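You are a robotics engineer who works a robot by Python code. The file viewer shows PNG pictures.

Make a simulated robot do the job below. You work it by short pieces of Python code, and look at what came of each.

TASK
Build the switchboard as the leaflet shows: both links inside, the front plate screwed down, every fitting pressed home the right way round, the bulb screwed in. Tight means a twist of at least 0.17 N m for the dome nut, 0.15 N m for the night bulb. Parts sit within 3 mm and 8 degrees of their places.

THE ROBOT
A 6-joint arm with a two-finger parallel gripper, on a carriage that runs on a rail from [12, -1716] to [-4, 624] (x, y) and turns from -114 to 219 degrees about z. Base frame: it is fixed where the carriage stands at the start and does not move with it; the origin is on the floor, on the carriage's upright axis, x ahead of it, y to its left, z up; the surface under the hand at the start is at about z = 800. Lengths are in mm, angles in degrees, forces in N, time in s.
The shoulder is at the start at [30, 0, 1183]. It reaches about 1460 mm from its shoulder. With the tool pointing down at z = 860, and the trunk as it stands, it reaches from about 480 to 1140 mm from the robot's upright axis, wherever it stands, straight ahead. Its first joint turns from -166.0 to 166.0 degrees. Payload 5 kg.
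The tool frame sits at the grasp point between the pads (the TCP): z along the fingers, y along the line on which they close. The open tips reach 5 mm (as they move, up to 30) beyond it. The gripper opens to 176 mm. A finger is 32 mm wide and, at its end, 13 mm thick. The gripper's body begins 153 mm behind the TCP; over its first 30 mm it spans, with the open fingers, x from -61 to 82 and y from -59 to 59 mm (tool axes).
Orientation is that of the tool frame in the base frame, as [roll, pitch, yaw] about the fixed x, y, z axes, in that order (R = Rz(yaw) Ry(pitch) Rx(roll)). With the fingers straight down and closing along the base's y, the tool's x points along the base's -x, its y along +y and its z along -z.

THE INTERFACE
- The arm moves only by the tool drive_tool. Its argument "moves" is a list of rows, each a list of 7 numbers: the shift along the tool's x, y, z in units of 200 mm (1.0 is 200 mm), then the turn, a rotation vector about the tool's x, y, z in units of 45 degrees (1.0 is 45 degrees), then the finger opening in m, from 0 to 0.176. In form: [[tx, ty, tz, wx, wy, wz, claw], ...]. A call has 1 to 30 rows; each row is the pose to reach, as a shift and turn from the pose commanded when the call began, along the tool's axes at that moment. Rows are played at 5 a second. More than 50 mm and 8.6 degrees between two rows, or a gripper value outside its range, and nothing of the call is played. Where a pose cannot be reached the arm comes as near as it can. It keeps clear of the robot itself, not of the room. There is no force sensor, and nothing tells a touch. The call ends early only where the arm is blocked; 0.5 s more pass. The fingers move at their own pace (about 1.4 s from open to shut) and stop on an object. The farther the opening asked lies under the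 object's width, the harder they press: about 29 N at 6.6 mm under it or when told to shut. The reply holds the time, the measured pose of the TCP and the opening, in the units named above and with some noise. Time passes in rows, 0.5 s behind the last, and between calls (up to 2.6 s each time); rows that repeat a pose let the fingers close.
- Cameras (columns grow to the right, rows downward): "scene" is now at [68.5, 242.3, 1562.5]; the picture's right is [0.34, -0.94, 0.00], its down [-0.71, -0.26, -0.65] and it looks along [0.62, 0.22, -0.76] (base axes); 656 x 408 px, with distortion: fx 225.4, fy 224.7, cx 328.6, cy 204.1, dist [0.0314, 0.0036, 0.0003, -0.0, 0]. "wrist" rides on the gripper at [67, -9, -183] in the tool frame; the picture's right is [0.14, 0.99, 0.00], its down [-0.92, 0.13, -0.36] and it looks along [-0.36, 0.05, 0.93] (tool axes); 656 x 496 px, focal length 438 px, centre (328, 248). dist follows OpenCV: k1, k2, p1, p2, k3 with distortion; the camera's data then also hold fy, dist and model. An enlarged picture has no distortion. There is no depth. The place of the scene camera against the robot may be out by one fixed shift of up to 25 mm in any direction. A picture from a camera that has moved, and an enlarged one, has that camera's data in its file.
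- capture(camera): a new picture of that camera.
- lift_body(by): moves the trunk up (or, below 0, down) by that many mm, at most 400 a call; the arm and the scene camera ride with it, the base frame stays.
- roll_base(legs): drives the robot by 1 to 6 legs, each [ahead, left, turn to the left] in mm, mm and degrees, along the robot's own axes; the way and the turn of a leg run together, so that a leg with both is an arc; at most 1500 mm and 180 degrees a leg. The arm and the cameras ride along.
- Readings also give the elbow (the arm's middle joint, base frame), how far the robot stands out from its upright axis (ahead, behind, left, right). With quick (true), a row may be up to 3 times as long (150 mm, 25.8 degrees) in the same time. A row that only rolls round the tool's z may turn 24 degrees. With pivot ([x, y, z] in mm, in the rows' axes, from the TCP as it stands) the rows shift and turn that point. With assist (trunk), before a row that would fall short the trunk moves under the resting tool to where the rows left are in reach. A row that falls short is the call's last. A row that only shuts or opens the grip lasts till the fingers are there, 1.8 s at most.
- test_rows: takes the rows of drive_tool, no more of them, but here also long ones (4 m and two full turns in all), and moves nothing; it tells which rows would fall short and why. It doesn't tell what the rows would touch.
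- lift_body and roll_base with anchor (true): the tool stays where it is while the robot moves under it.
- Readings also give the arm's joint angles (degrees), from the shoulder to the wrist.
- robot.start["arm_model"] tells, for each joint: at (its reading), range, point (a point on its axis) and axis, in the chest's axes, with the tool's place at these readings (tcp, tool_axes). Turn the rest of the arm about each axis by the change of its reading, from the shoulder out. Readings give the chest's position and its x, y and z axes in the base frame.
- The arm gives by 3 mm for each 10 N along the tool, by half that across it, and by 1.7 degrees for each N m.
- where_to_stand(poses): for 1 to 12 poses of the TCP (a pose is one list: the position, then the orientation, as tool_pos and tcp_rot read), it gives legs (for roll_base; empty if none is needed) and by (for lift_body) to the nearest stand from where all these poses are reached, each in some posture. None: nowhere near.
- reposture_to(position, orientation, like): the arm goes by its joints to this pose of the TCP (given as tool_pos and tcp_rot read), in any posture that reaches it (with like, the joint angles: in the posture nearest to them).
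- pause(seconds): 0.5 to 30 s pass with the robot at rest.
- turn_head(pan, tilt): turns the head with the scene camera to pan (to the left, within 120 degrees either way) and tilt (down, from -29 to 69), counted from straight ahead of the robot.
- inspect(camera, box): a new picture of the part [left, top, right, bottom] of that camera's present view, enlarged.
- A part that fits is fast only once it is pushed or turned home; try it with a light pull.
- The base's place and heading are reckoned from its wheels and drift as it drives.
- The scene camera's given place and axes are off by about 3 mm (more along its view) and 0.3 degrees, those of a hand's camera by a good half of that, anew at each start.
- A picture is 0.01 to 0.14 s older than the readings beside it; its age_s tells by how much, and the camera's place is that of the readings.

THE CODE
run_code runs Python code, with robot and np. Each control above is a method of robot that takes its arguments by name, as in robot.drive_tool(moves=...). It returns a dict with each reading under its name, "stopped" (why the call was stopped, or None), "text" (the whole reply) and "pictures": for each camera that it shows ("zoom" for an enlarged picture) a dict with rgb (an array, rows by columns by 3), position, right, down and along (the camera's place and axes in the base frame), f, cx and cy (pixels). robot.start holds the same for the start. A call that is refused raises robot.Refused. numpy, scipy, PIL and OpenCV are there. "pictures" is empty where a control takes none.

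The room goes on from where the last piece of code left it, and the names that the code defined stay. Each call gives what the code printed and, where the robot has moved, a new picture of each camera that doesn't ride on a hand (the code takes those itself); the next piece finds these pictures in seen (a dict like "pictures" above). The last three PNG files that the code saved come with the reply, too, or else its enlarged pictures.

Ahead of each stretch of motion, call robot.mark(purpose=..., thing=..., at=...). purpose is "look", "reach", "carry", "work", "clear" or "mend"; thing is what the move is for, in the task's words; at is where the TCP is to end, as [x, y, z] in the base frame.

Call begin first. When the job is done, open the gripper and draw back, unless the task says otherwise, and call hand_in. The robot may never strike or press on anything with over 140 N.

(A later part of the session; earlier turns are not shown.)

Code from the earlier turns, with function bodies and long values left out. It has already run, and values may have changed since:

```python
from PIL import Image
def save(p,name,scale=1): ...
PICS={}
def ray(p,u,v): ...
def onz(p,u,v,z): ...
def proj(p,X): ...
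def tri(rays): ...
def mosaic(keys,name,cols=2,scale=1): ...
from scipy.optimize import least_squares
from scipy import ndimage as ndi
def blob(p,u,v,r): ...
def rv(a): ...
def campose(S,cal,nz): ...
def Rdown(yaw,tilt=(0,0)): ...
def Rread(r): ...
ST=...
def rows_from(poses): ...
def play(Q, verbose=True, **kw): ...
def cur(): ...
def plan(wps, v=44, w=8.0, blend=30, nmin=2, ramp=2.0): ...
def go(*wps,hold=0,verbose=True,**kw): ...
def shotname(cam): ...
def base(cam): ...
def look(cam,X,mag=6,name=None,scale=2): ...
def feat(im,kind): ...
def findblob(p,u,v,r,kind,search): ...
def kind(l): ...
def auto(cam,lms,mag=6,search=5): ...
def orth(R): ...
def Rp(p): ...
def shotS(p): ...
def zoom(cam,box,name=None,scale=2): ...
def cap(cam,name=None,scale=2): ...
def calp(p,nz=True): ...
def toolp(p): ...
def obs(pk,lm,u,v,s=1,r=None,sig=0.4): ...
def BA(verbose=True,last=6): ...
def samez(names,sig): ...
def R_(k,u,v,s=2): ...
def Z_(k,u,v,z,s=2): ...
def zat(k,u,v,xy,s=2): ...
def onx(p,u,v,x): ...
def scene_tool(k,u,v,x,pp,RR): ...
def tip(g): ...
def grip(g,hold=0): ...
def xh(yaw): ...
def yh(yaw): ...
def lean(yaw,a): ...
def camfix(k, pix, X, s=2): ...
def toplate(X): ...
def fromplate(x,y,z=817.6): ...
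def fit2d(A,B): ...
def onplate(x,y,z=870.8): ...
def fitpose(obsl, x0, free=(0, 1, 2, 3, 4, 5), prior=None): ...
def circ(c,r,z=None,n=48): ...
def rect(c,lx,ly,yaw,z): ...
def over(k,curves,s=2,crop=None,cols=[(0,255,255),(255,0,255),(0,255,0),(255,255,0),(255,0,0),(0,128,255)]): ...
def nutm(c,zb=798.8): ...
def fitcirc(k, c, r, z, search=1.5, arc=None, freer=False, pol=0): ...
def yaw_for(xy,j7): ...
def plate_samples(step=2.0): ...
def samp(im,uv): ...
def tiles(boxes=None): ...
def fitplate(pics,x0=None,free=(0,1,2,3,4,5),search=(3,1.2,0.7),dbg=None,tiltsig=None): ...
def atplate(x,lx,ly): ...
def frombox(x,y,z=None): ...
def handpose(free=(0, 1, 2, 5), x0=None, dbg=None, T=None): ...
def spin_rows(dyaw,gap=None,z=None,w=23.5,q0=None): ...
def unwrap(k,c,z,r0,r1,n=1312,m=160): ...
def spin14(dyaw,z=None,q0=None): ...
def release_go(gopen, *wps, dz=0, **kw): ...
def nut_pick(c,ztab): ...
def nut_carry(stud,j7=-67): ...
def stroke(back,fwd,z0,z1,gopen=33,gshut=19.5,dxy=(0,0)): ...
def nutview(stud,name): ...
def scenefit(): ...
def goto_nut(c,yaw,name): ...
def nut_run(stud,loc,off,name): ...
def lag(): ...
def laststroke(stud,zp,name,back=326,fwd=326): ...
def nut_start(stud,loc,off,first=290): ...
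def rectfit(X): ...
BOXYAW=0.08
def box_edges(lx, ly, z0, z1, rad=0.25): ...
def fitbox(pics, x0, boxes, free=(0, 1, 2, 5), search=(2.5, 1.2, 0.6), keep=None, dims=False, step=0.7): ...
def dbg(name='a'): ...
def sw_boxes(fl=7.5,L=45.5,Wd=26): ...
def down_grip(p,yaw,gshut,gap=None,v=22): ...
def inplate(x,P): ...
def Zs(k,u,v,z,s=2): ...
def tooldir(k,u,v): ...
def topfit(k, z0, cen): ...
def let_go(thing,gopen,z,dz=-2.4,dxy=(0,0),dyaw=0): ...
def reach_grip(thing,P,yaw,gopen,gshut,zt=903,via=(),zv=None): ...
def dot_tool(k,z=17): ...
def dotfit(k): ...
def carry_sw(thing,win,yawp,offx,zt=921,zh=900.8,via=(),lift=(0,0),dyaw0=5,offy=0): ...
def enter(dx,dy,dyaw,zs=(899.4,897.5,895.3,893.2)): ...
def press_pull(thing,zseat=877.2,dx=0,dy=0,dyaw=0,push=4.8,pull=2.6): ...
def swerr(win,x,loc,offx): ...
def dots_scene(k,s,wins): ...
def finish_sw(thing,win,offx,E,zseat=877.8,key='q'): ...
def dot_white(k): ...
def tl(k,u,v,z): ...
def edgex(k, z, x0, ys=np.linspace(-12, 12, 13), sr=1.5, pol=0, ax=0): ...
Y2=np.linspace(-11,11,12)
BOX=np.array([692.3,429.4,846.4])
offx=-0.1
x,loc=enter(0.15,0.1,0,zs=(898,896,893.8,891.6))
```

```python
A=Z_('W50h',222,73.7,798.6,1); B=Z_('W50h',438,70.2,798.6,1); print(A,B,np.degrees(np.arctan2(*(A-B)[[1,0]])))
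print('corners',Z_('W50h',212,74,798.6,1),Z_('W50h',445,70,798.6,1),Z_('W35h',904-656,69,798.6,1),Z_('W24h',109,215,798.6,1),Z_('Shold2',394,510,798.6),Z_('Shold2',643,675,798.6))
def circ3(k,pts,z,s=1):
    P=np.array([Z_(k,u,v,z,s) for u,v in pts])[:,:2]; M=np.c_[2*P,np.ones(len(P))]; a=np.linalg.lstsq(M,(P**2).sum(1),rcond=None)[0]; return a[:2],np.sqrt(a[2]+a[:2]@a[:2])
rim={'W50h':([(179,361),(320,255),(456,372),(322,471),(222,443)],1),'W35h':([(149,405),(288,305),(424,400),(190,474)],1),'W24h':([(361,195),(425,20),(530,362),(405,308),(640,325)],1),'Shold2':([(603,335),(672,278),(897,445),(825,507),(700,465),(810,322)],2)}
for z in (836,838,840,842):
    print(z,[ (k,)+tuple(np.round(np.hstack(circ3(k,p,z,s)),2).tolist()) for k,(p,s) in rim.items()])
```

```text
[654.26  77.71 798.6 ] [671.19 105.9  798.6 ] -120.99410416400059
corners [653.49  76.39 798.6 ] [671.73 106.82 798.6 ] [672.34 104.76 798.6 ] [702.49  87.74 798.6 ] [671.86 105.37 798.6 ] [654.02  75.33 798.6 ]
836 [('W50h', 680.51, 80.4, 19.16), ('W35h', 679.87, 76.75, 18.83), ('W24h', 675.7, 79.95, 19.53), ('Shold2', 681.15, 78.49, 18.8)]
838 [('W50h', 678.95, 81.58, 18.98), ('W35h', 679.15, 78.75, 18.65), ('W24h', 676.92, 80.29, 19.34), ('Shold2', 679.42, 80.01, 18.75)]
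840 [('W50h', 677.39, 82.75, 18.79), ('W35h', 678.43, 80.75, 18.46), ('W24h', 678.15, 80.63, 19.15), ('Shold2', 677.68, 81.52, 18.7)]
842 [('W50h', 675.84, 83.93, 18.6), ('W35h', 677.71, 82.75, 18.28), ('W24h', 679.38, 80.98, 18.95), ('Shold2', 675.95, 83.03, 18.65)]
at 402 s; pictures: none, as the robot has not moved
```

```python
HC=[677.9,82.2]
pts=[(136,240),(165,160),(240,101),(320,85),(420,107),(500,180),(518,250)]
for z in (810,812,814,816): print('flange low',z,circ3('W50h',pts[1:6],z))
pts=[(212,200),(260,167),(320,154),(400,172),(440,205)]
for z in (814,816,818,820): print('tube foot',z,circ3('W50h',pts,z))
print('bore',circ3('W50h',[(217,365),(320,283),(418,365),(320,440)],839.6))
pts=[(262,314),(300,332),(335,335),(375,322)]
for z in (814,816,818,820): print('floor',z,circ3('W50h',pts,z))
pts=[(530,47),(565,100),(570,170),(540,245),(480,295)]
for z in (814,816,818,820): print('floor24',z,circ3('W24h',pts,z))
im=over('W50h',[rect(HC,36,36,59,798.6),circ(HC,28,812.6),circ(HC,28,816.6),circ(HC,19,816.6),circ(HC,19,839.6),circ(HC,14,839.6)]); Image.fromarray(im).save('a.png')
HC=[678.1,81.2]
im=over('Shold2',[rect(HC,36,36,59,798.6),circ(HC,28,812.6),circ(HC,28,816.6),circ(HC,19,816.6),circ(HC,19,839.6),circ(HC,14,839.6)]); Image.fromarray(im).save('b.png')
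```

```text
flange low 810 (array([681.26,  80.02]), np.float64(28.03530509810545))
flange low 812 (array([679.87,  81.07]), np.float64(27.792145191293))
flange low 814 (array([678.48,  82.12]), np.float64(27.54898528443659))
flange low 816 (array([677.09,  83.17]), np.float64(27.305825377562762))
tube foot 814 (array([682.44,  79.17]), np.float64(20.46547075418042))
tube foot 816 (array([681.02,  80.24]), np.float64(20.28483317670295))
tube foot 818 (array([679.59,  81.31]), np.float64(20.10419559932849))
tube foot 820 (array([678.17,  82.39]), np.float64(19.923558021858256))
bore (array([677.24,  82.91]), np.float64(13.616167355957193))
floor 814 (array([682.37,  78.61]), np.float64(12.79716838530624))
floor 816 (array([680.95,  79.69]), np.float64(12.684214741406736))
floor 818 (array([679.53,  80.77]), np.float64(12.571261097602179))
floor 820 (array([678.11,  81.85]), np.float64(12.458307453689573))
floor24 814 (array([674.84,  81.05]), np.float64(13.811139914999716))
floor24 816 (array([675.96,  81.35]), np.float64(13.689236496012782))
floor24 818 (array([677.07,  81.65]), np.float64(13.56733307704134))
floor24 820 (array([678.19,  81.95]), np.float64(13.445429658094469))
at 402 s; pictures: a.png, b.png
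```

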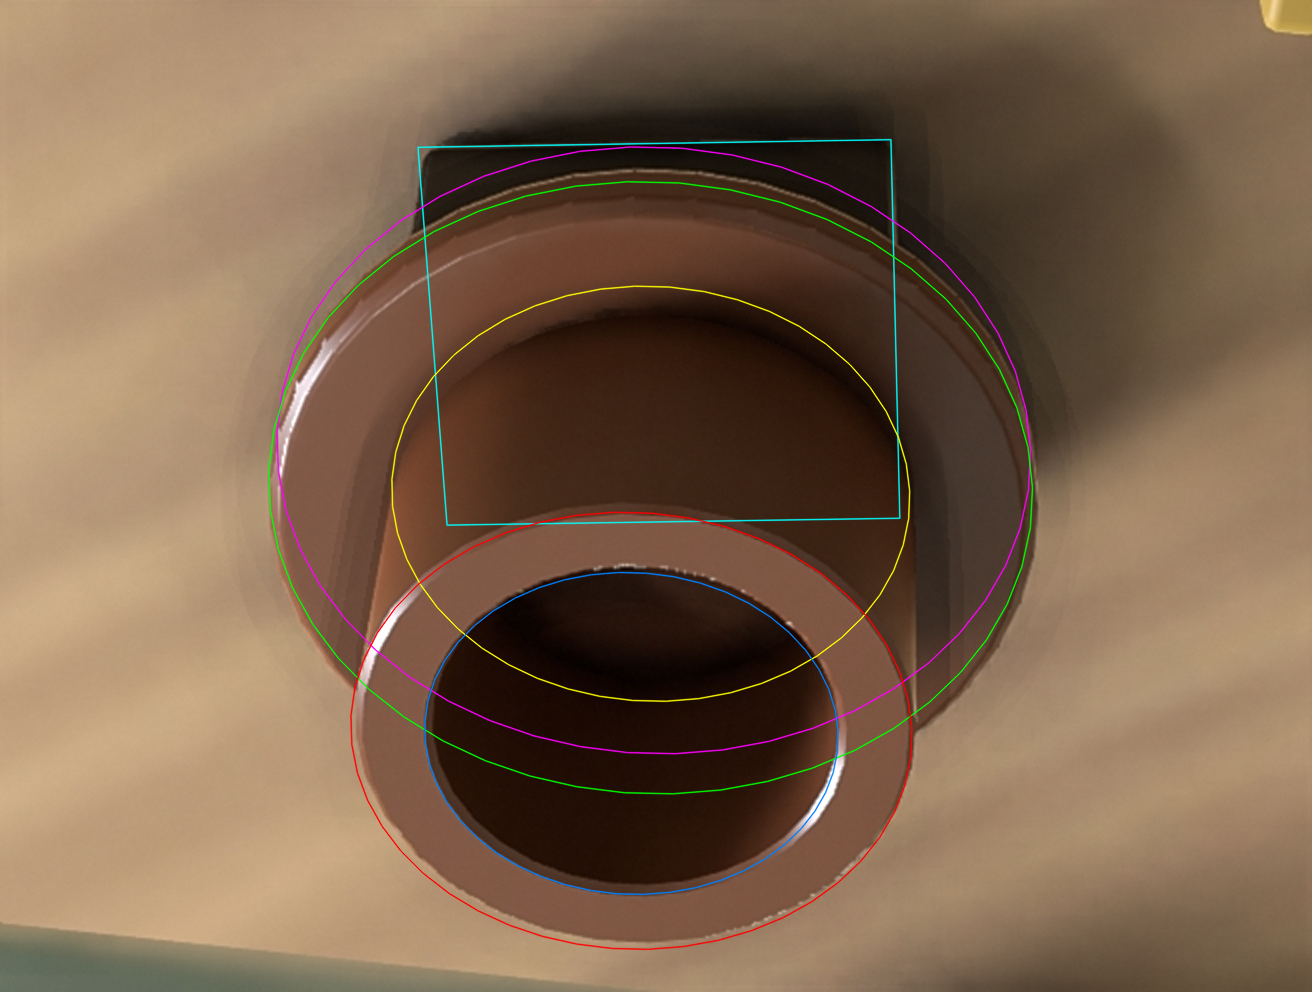

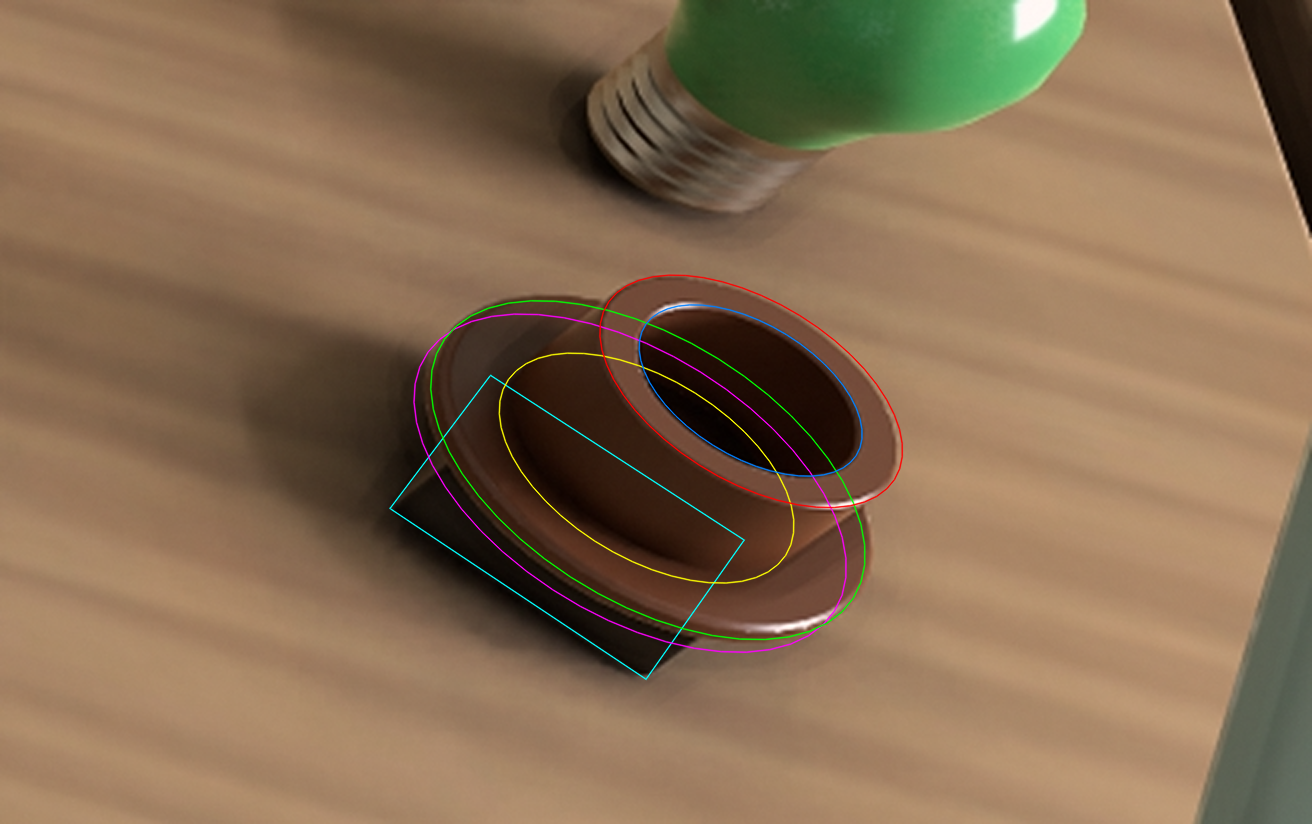

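```python
let_go('fuse base',38,902,dz=-1.9)
robot.mark(purpose='reach',thing='lamp holder',at=[678.0,81.7,852.5])
go([678.0,81.7,906,149.1,53],[678.0,81.7,882,149.1,53],blend=20,v=42,ramp=2.5)
look('wrist',[678,81.7,828],3.4,'hoh'); cap('wrist','w_now');
```

```text
t 403.5 cmd [727.44 401.5  902.   180.15  38.  ] err [0.76 0.1  1.9 ] rot [-0.1  -0.2  -0.15] gap 38.3 j7 1.0 
t 406.3 cmd [678.   81.7 882.  149.1  53. ] err [-0.3 -0.8  0.3] rot [-0.   0.   0.1] gap 52.1 j7 4.9
at 406 s; pictures: scene, hoh.png, w_now.png
```

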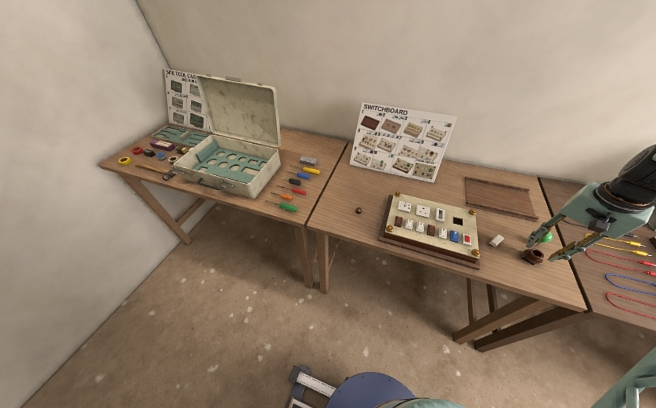

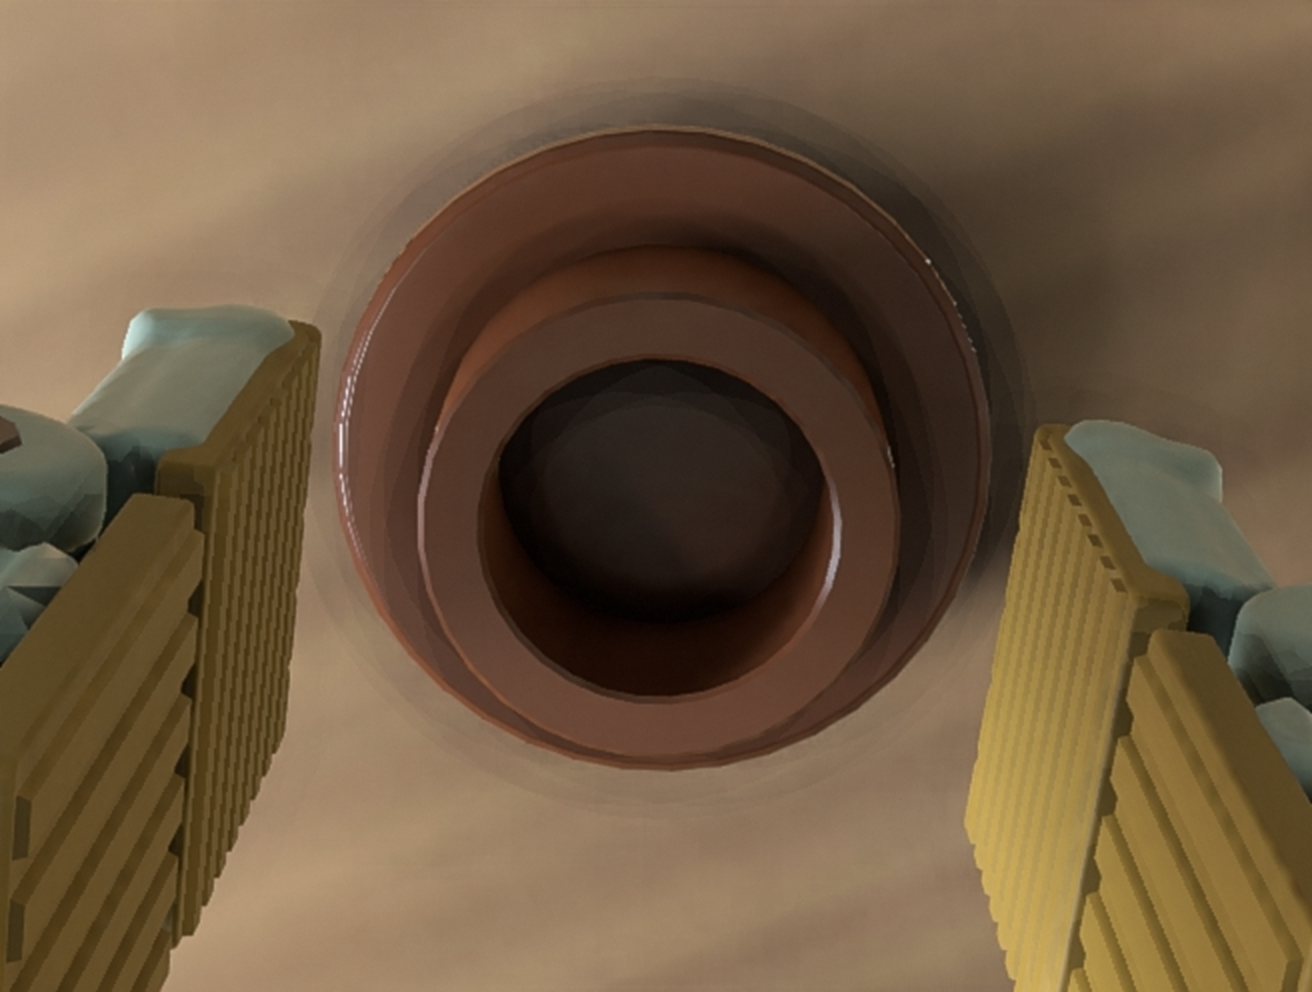

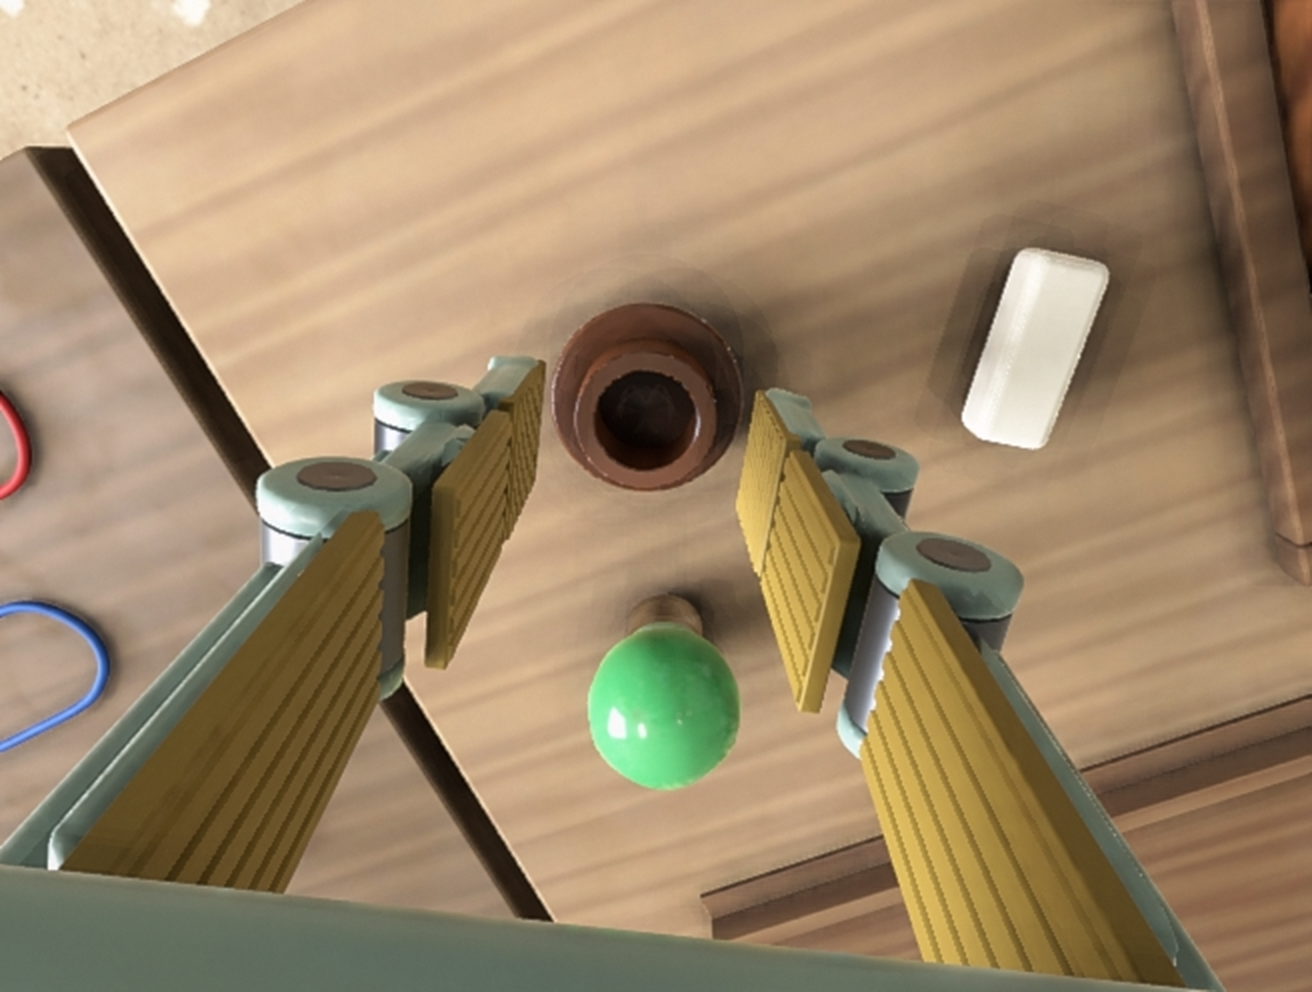

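```python
look('wrist',[752,62,835],3.6,'Wb1'); look('wrist',[712,188,815],4,'Wf1'); look('scene',frombox(0,0),5.2,'Sboard'); look('scene',[672,708,810],12,'Sknob')
pts=[(419,515),(470,375),(660,292),(860,395),(901,530),(850,672),(665,757),(480,680)]
for z in (838.6,839.6): print(z,circ3('hoh',pts,z,2))
pts=[(477,520),(520,410),(655,354),(800,415),(843,530),(790,652),(655,702),(520,640)]
for z in (839.6,840.6): print(z,circ3('hoh',pts,z,2))
pts=[(332,440),(420,232),(660,123),(900,225),(991,450),(920,650),(660,771),(420,660)]
for z in (815.6,817.6): print(z,circ3('hoh',pts,z,2))
save(PICS['Wb1'],'a.png',2); save(PICS['Wf1'],'b.png',2); save(PICS['Sboard'],'c.png',2)
```

```text
838.6 (array([678.07,  82.03]), np.float64(19.065837938412976))
839.6 (array([677.81,  82.16]), np.float64(18.98147265450039))
839.6 (array([677.8 ,  82.16]), np.float64(14.321384332377695))
840.6 (array([677.54,  82.29]), np.float64(14.257731333619558))
815.6 (array([678.4 ,  81.88]), np.float64(28.380096106523958))
817.6 (array([677.92,  82.12]), np.float64(28.152135755122707))
at 406 s; pictures: a.png, b.png, c.png
```

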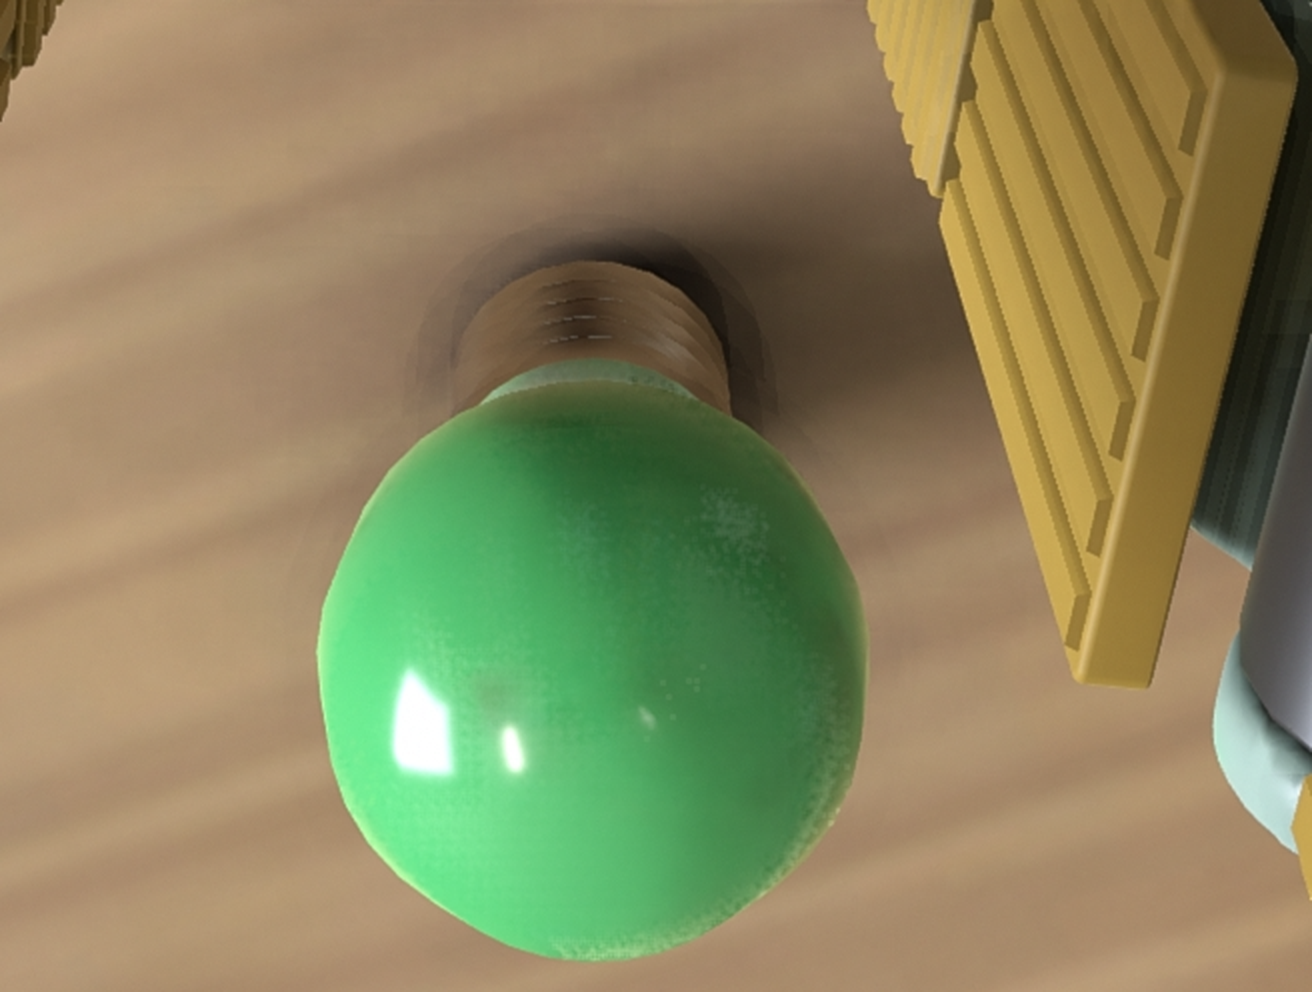

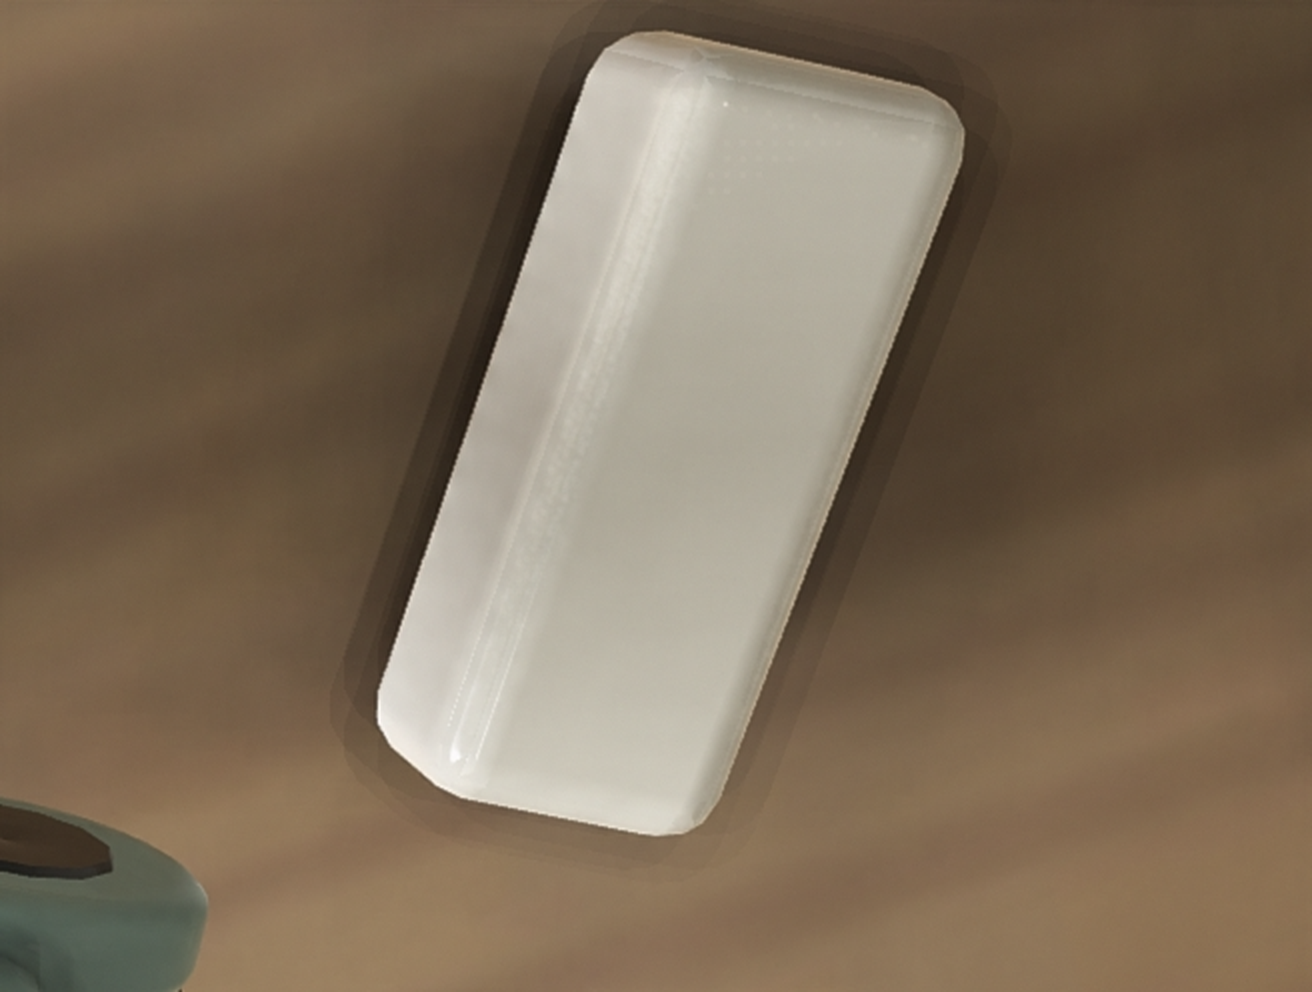

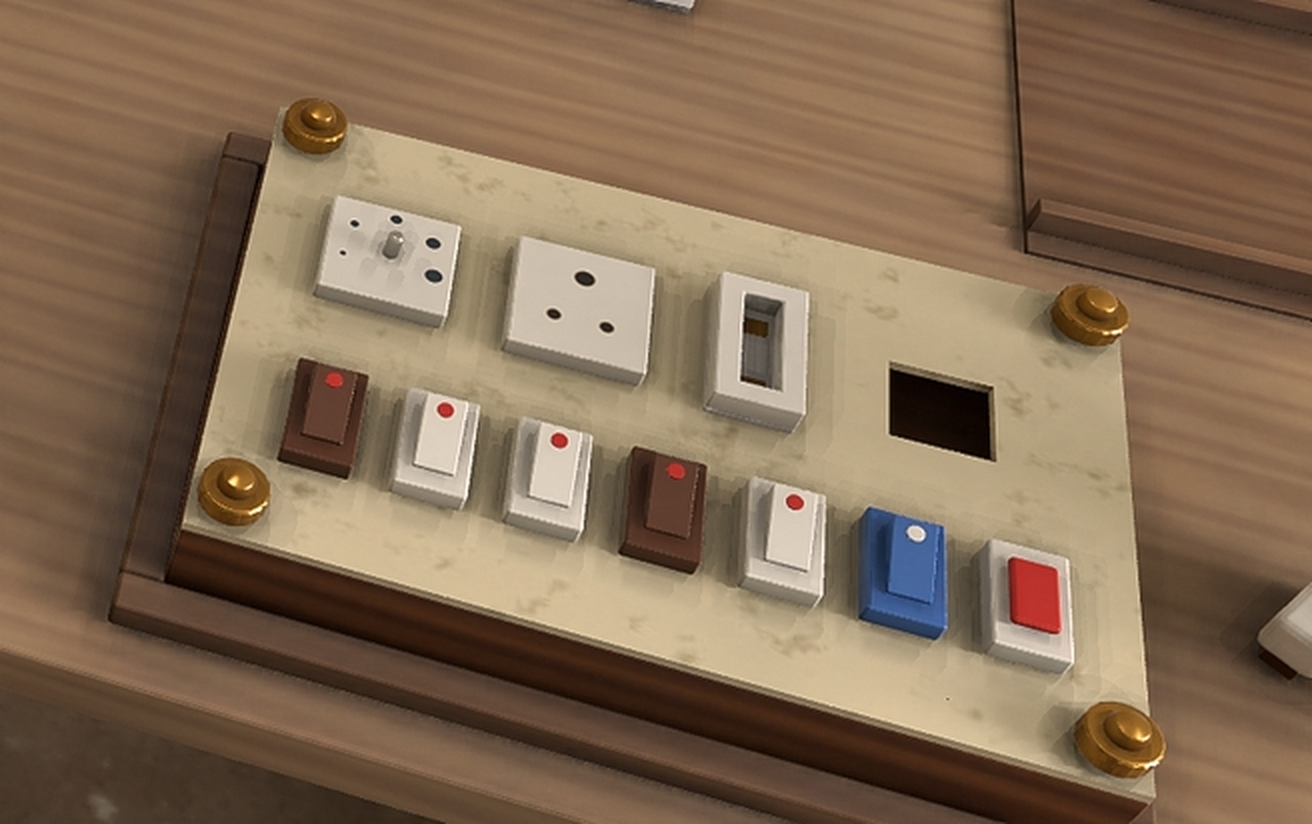

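```python
down_grip([677.9,82.1,852.6],149.1,33.0)
look('wrist',ST['p']+[0,0,-24],3.2,'hog'); look('scene',[678,82,815],12,'hogs');
```

```text
t 408.2 cmd [677.9  82.1 852.6 149.1  33. ] err [ 0.9 -0.3  1.3] rot [ 0.09 -0.05  0.1 ] gap 37.9 j7 4.8
at 408 s; pictures: scene, hog.png, hogs.png
```

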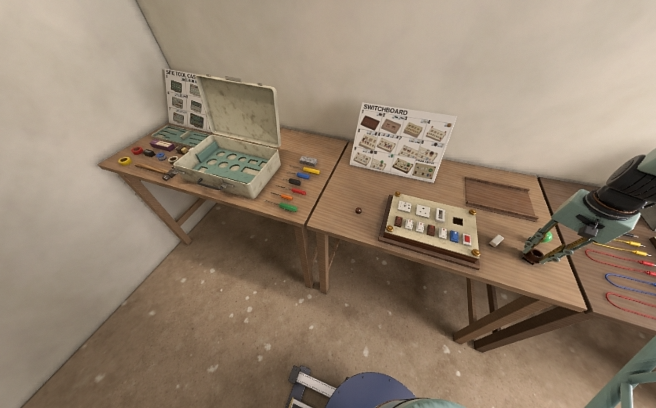

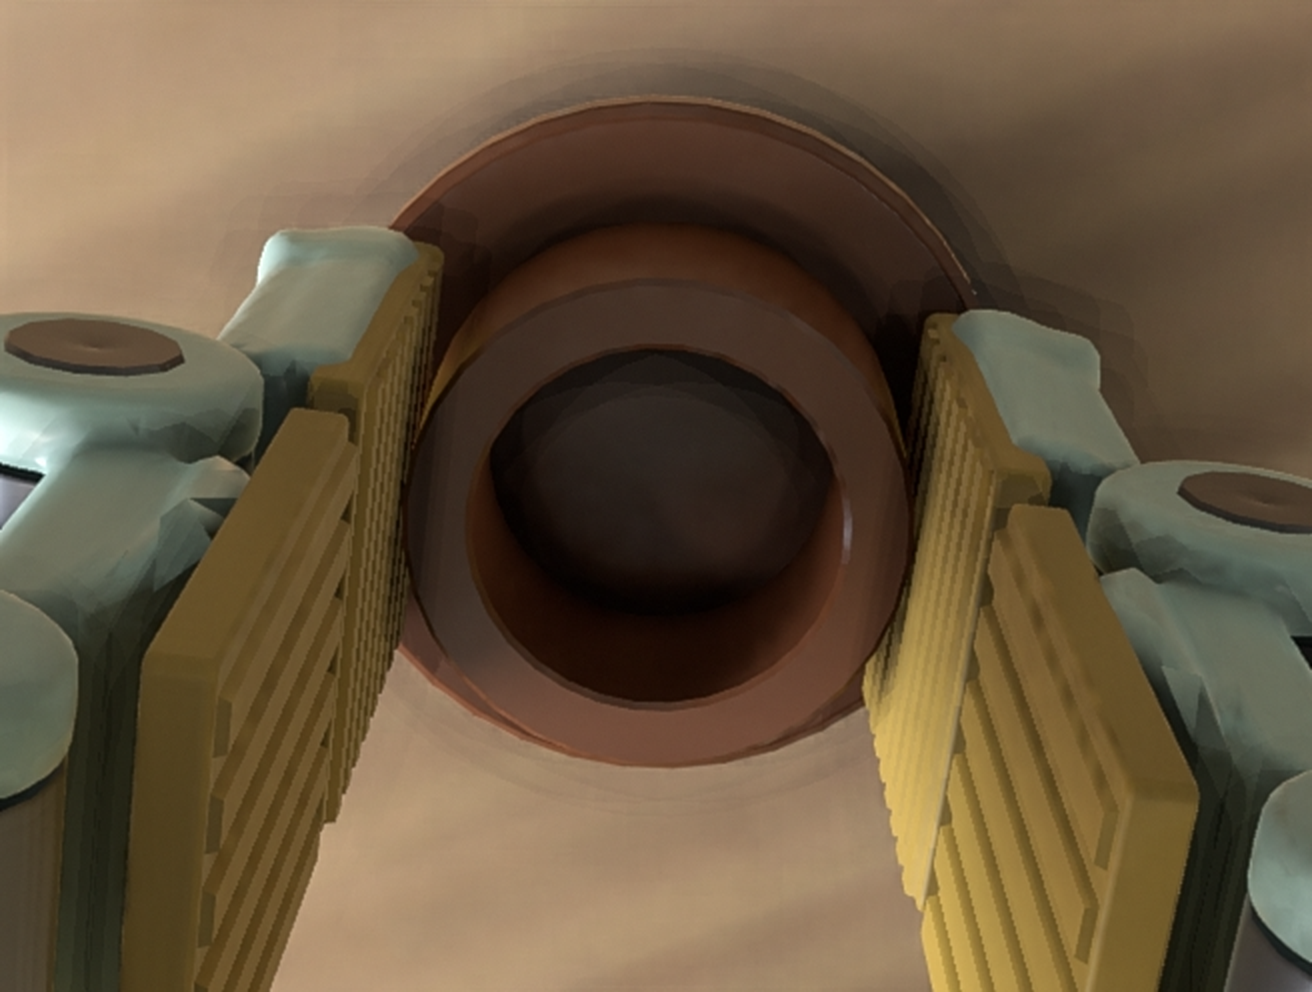

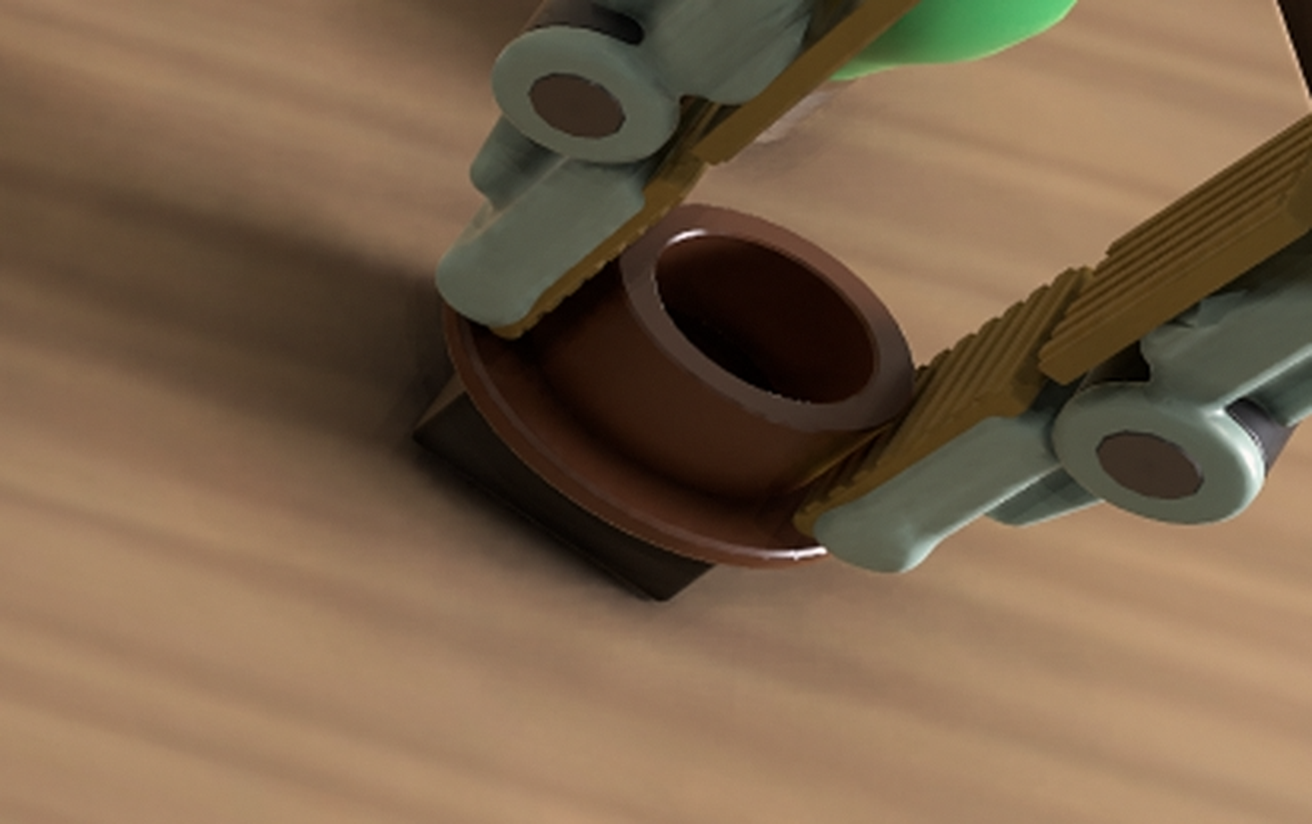

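```python
def circT(k,pts,z):
    P=np.array([tl(k,u,v,z) for u,v in pts])[:,:2]; M=np.c_[2*P,np.ones(len(P))]; a=np.linalg.lstsq(M,(P**2).sum(1),rcond=None)[0]; return a[:2],round(float(np.sqrt(a[2]+a[:2]@a[:2])),2)
def ringT(k,c,r,z,arcs=((0,360),),sr=0.8,pol=0,step=6):
    # circle fit in tool axes from picture edges
    p=PICS[k]; q=toolp(p); im=np.asarray(p['rgb']).astype(np.float32); c=np.array(c,float)
    for s_ in (sr,sr/2+0.15):
        o=np.arange(-s_-0.2,s_+0.2,0.03); P=[]
        for a0,a1 in arcs:
            for a in np.radians(np.arange(a0,a1,step)):
                d=np.array([np.cos(a),np.sin(a)]); L=np.c_[c+np.outer(r+o,d),np.full(len(o),z)]
                G=ndi.gaussian_filter1d(np.sqrt(samp(im,proj(q,L)[None])[0]+1),3,axis=0,order=1); g=np.linalg.norm(G,axis=1) if pol==0 else pol*G.sum(1)
                P.append(L[6+np.argmax(g[6:-6]),:2])
        P=np.array(P); f=least_squares(lambda a:np.linalg.norm(P-a[:2],axis=1)-a[2],[*c,r],loss='cauchy',f_scale=0.08); c=f.x[:2]; r=f.x[2]
    return c,round(r,2),round(float(np.median(np.abs(f.fun))),3)
print(circT('hog',[(405,520),(470,358),(660,278),(850,365),(911,530),(850,680),(665,766),(470,690)],13.6))
print(circT('hog',[(466,520),(520,393),(655,344),(800,402),(854,530),(790,663),(655,711),(520,652)],13.0))
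print(circT('hog',[(392,226),(500,135),(655,97),(830,143),(968,288),(415,668),(500,725),(830,722)],35.5))
offx=0.0
carry_sw('lamp holder','w4',180.1,offx,zt=926,zh=904.2)
x,loc=handpose()
look('wrist',ST['p']+[0,0,-24],3.2,'hop'); look('scene',frombox(35,-96,860),12,'hops');
```

```text
(array([ 0.82, -0.04]), 18.78)
(array([1.03, 0.1 ]), 14.23)
(array([ 0.68, -0.17]), 27.95)
t 410.6 cmd [727.43 333.45 904.2  180.1   33.  ] err [ 0.97 -0.65  0.7 ] rot [ 0.1  0.1 -0.1] gap 37.9 j7 -5.3 
Traceback (most recent call last):
  File "code140", line 20, in <module>
    x,loc=handpose()
          ~~~~~~~~^^
  File "code48", line 7, in handpose
    x,n,e=fitplate(T,x0=x0,free=free,search=(5,2.5,1.2,0.7),dbg=dbg); pp,RR=CMDS[T[0]['shot']]
          ~~~~~~~~^^^^^^^^^^^^^^^^^^^^^^^^^^^^^^^^^^^^^^^^^^^^^^^^^^
  File "code47", line 35, in fitplate
    r=least_squares(f,x[free],loss='cauchy',f_scale=max(0.08,sr/8)); x[free]=r.x
  File "code47", line 34, in f
    return np.concatenate([((proj(q,world(y,L))-uv)*nn).sum(1)*dep/q['f'] for q,L,uv,nn,dep in M if len(L)])
           ~~~~~~~~~~~~~~^^^^^^^^^^^^^^^^^^^^^^^^^^^^^^^^^^^^^^^^^^^^^^^^^^^^^^^^^^^^^^^^^^^^^^^^^^^^^^^^^^^
ValueError: need at least one array to concatenate
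at 411 s; pictures: scene, 1245_zoom.png, 1246_zoom.png, 1247_zoom.png
```

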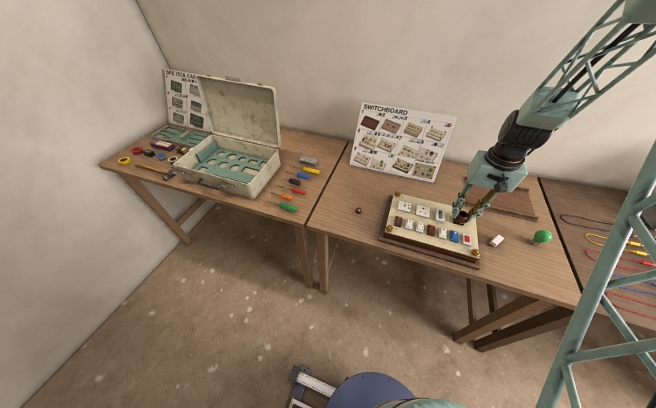

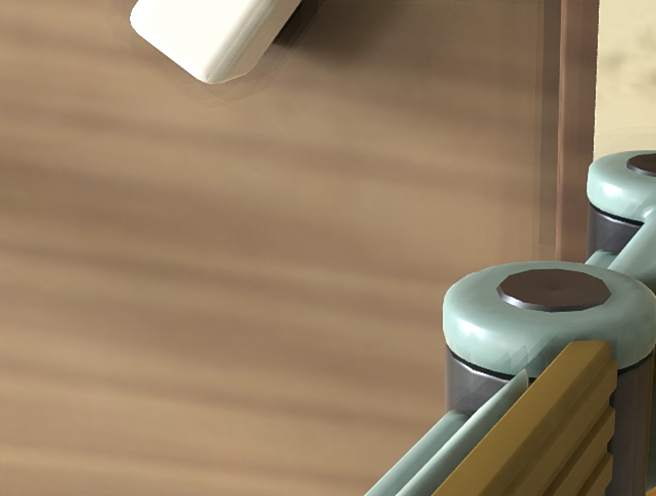

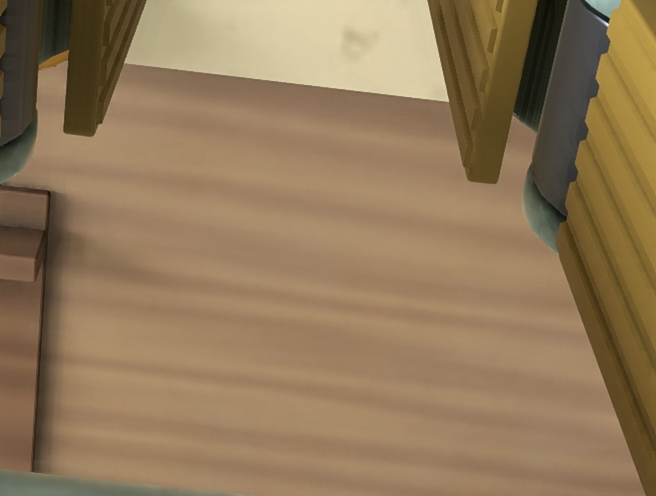

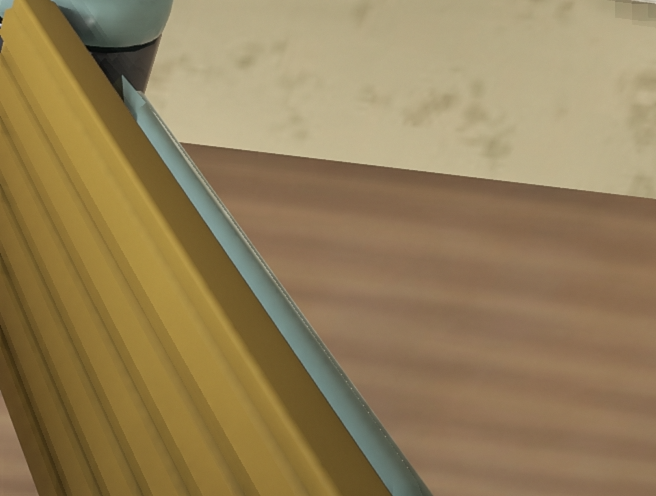

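```python
LM={'s6':(np.array([-40.65,-80.0,16.2]),'w',2.95),'s5':(np.array([-41.09,-39.98,16.2]),'r',2.95),'s4':(np.array([-41.1,-0.05,16.2]),'r',2.95),
    's3':(np.array([-41.0,39.9,16.2]),'r',2.95),'s2':(np.array([-41.1,80.0,16.2]),'r',2.95),'s1':(np.array([-40.8,120.0,16.2]),'r',2.95)}
def blob(X,r,kind):
    b=calp(base('wrist'),False); uv=proj(b,X)[0]
    if not(12<uv[0]<644 and 12<uv[1]<430): return None
    p=look('wrist',X,6); q=calp(p,False); im=np.asarray(p['rgb']).astype(np.float32); res=0.05; n=int((r+2.2)/res); g=np.arange(-n,n+1)*res; GX,GY=np.meshgrid(g,g)
    T=samp(im,proj(q,np.c_[GX.ravel()+X[0],GY.ravel()+X[1],np.full(GX.size,X[2])]).reshape(2*n+1,2*n+1,2))
    v={'w':T[...,0],'r':(T[...,0]-T[...,1])/(T[...,0]+T[...,1]+1),'k':-T[...,1]}[kind]
    c0=np.median(v[n-10:n+10,n-10:n+10]); bg=np.median(v[np.hypot(GX,GY)>r+1.8]); m=v>(c0+bg)/2; lab,_=ndi.label(m); m=ndi.binary_fill_holes(lab==lab[n,n])
    rr=np.sqrt(m.sum()/np.pi)*res
    if lab[n,n]==0 or abs(rr-r)>0.3: return None
    return ray(q,*proj(q,[X[0]+GX[m].mean(),X[1]+GY[m].mean(),X[2]])[0])
def handpose2(verbose=True):
    T=tiles(); pp,RR=ST['p'].copy(),ST['R']; z0=BOX[2]-max(0,(np.array(ST['r']['tool_pos'])-pp)[2]-2.5)+max(0,-(np.array(ST['r']['tool_pos'])-pp)[2])
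    x0=np.array([BOX[0],BOX[1],z0,0,0,BOXYAW]); xa,n,e=fitplate(T,x0=x0,free=(0,1,5),search=(4,2,1,0.7)); xb=xa.copy(); xb[2]+=1; xb,_,_=fitplate(T,x0=xb,free=(0,1,5),search=(1.5,0.7))
    R=rv([0,0,xa[5]]); rays={k:blob(xa[:3]+R@L,r,kind) for k,(L,kind,r) in LM.items()}; rays={k:v for k,v in rays.items() if v is not None}
    def res(t):
        x=xa+t[0]*(xb-xa); out=[]
        for k,(o,d) in rays.items():
            a=inplate(x,o); b=inplate(x,o+d)-a; L=LM[k][0]; out+=list((a+b*(L[2]-a[2])/b[2]-L)[:2])
        return np.array(out)
    f=least_squares(res,[0.],loss='soft_l1',f_scale=0.15); x=xa+f.x[0]*(xb-xa); loc=inplate(x,pp)
    if verbose: print('plate as seen',x,n,e,'| TCP on plate',loc,'| marks',list(rays),f.fun)
    ST['fit']=x; return x,loc
x,loc=handpose2()
look('wrist',ST['p']+[0,0,-24],3.2,'hop'); look('scene',frombox(35,-96,860),12,'hops'); cap('wrist','w_now');
print(ringT('hop',(0.9,0),14.3,13.0),ringT('hop',(0.7,0),28,37.5,arcs=((-45,45),)))
```

```text
plate as seen [691.68 428.99 846.95   0.     0.     0.19] 74 0.014 | TCP on plate [ 35.44 -95.65  57.25] | marks ['s6', 's5', 's4', 's3'] [-0.17  0.08 -0.13  0.    0.1  -0.1  -0.12 -0.22]
(array([1.09, 0.01]), np.float64(13.64), 0.033) (array([-0.  ,  0.03]), np.float64(28.14), 0.01)
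at 411 s; pictures: hop.png, hops.png, w_now.png
```

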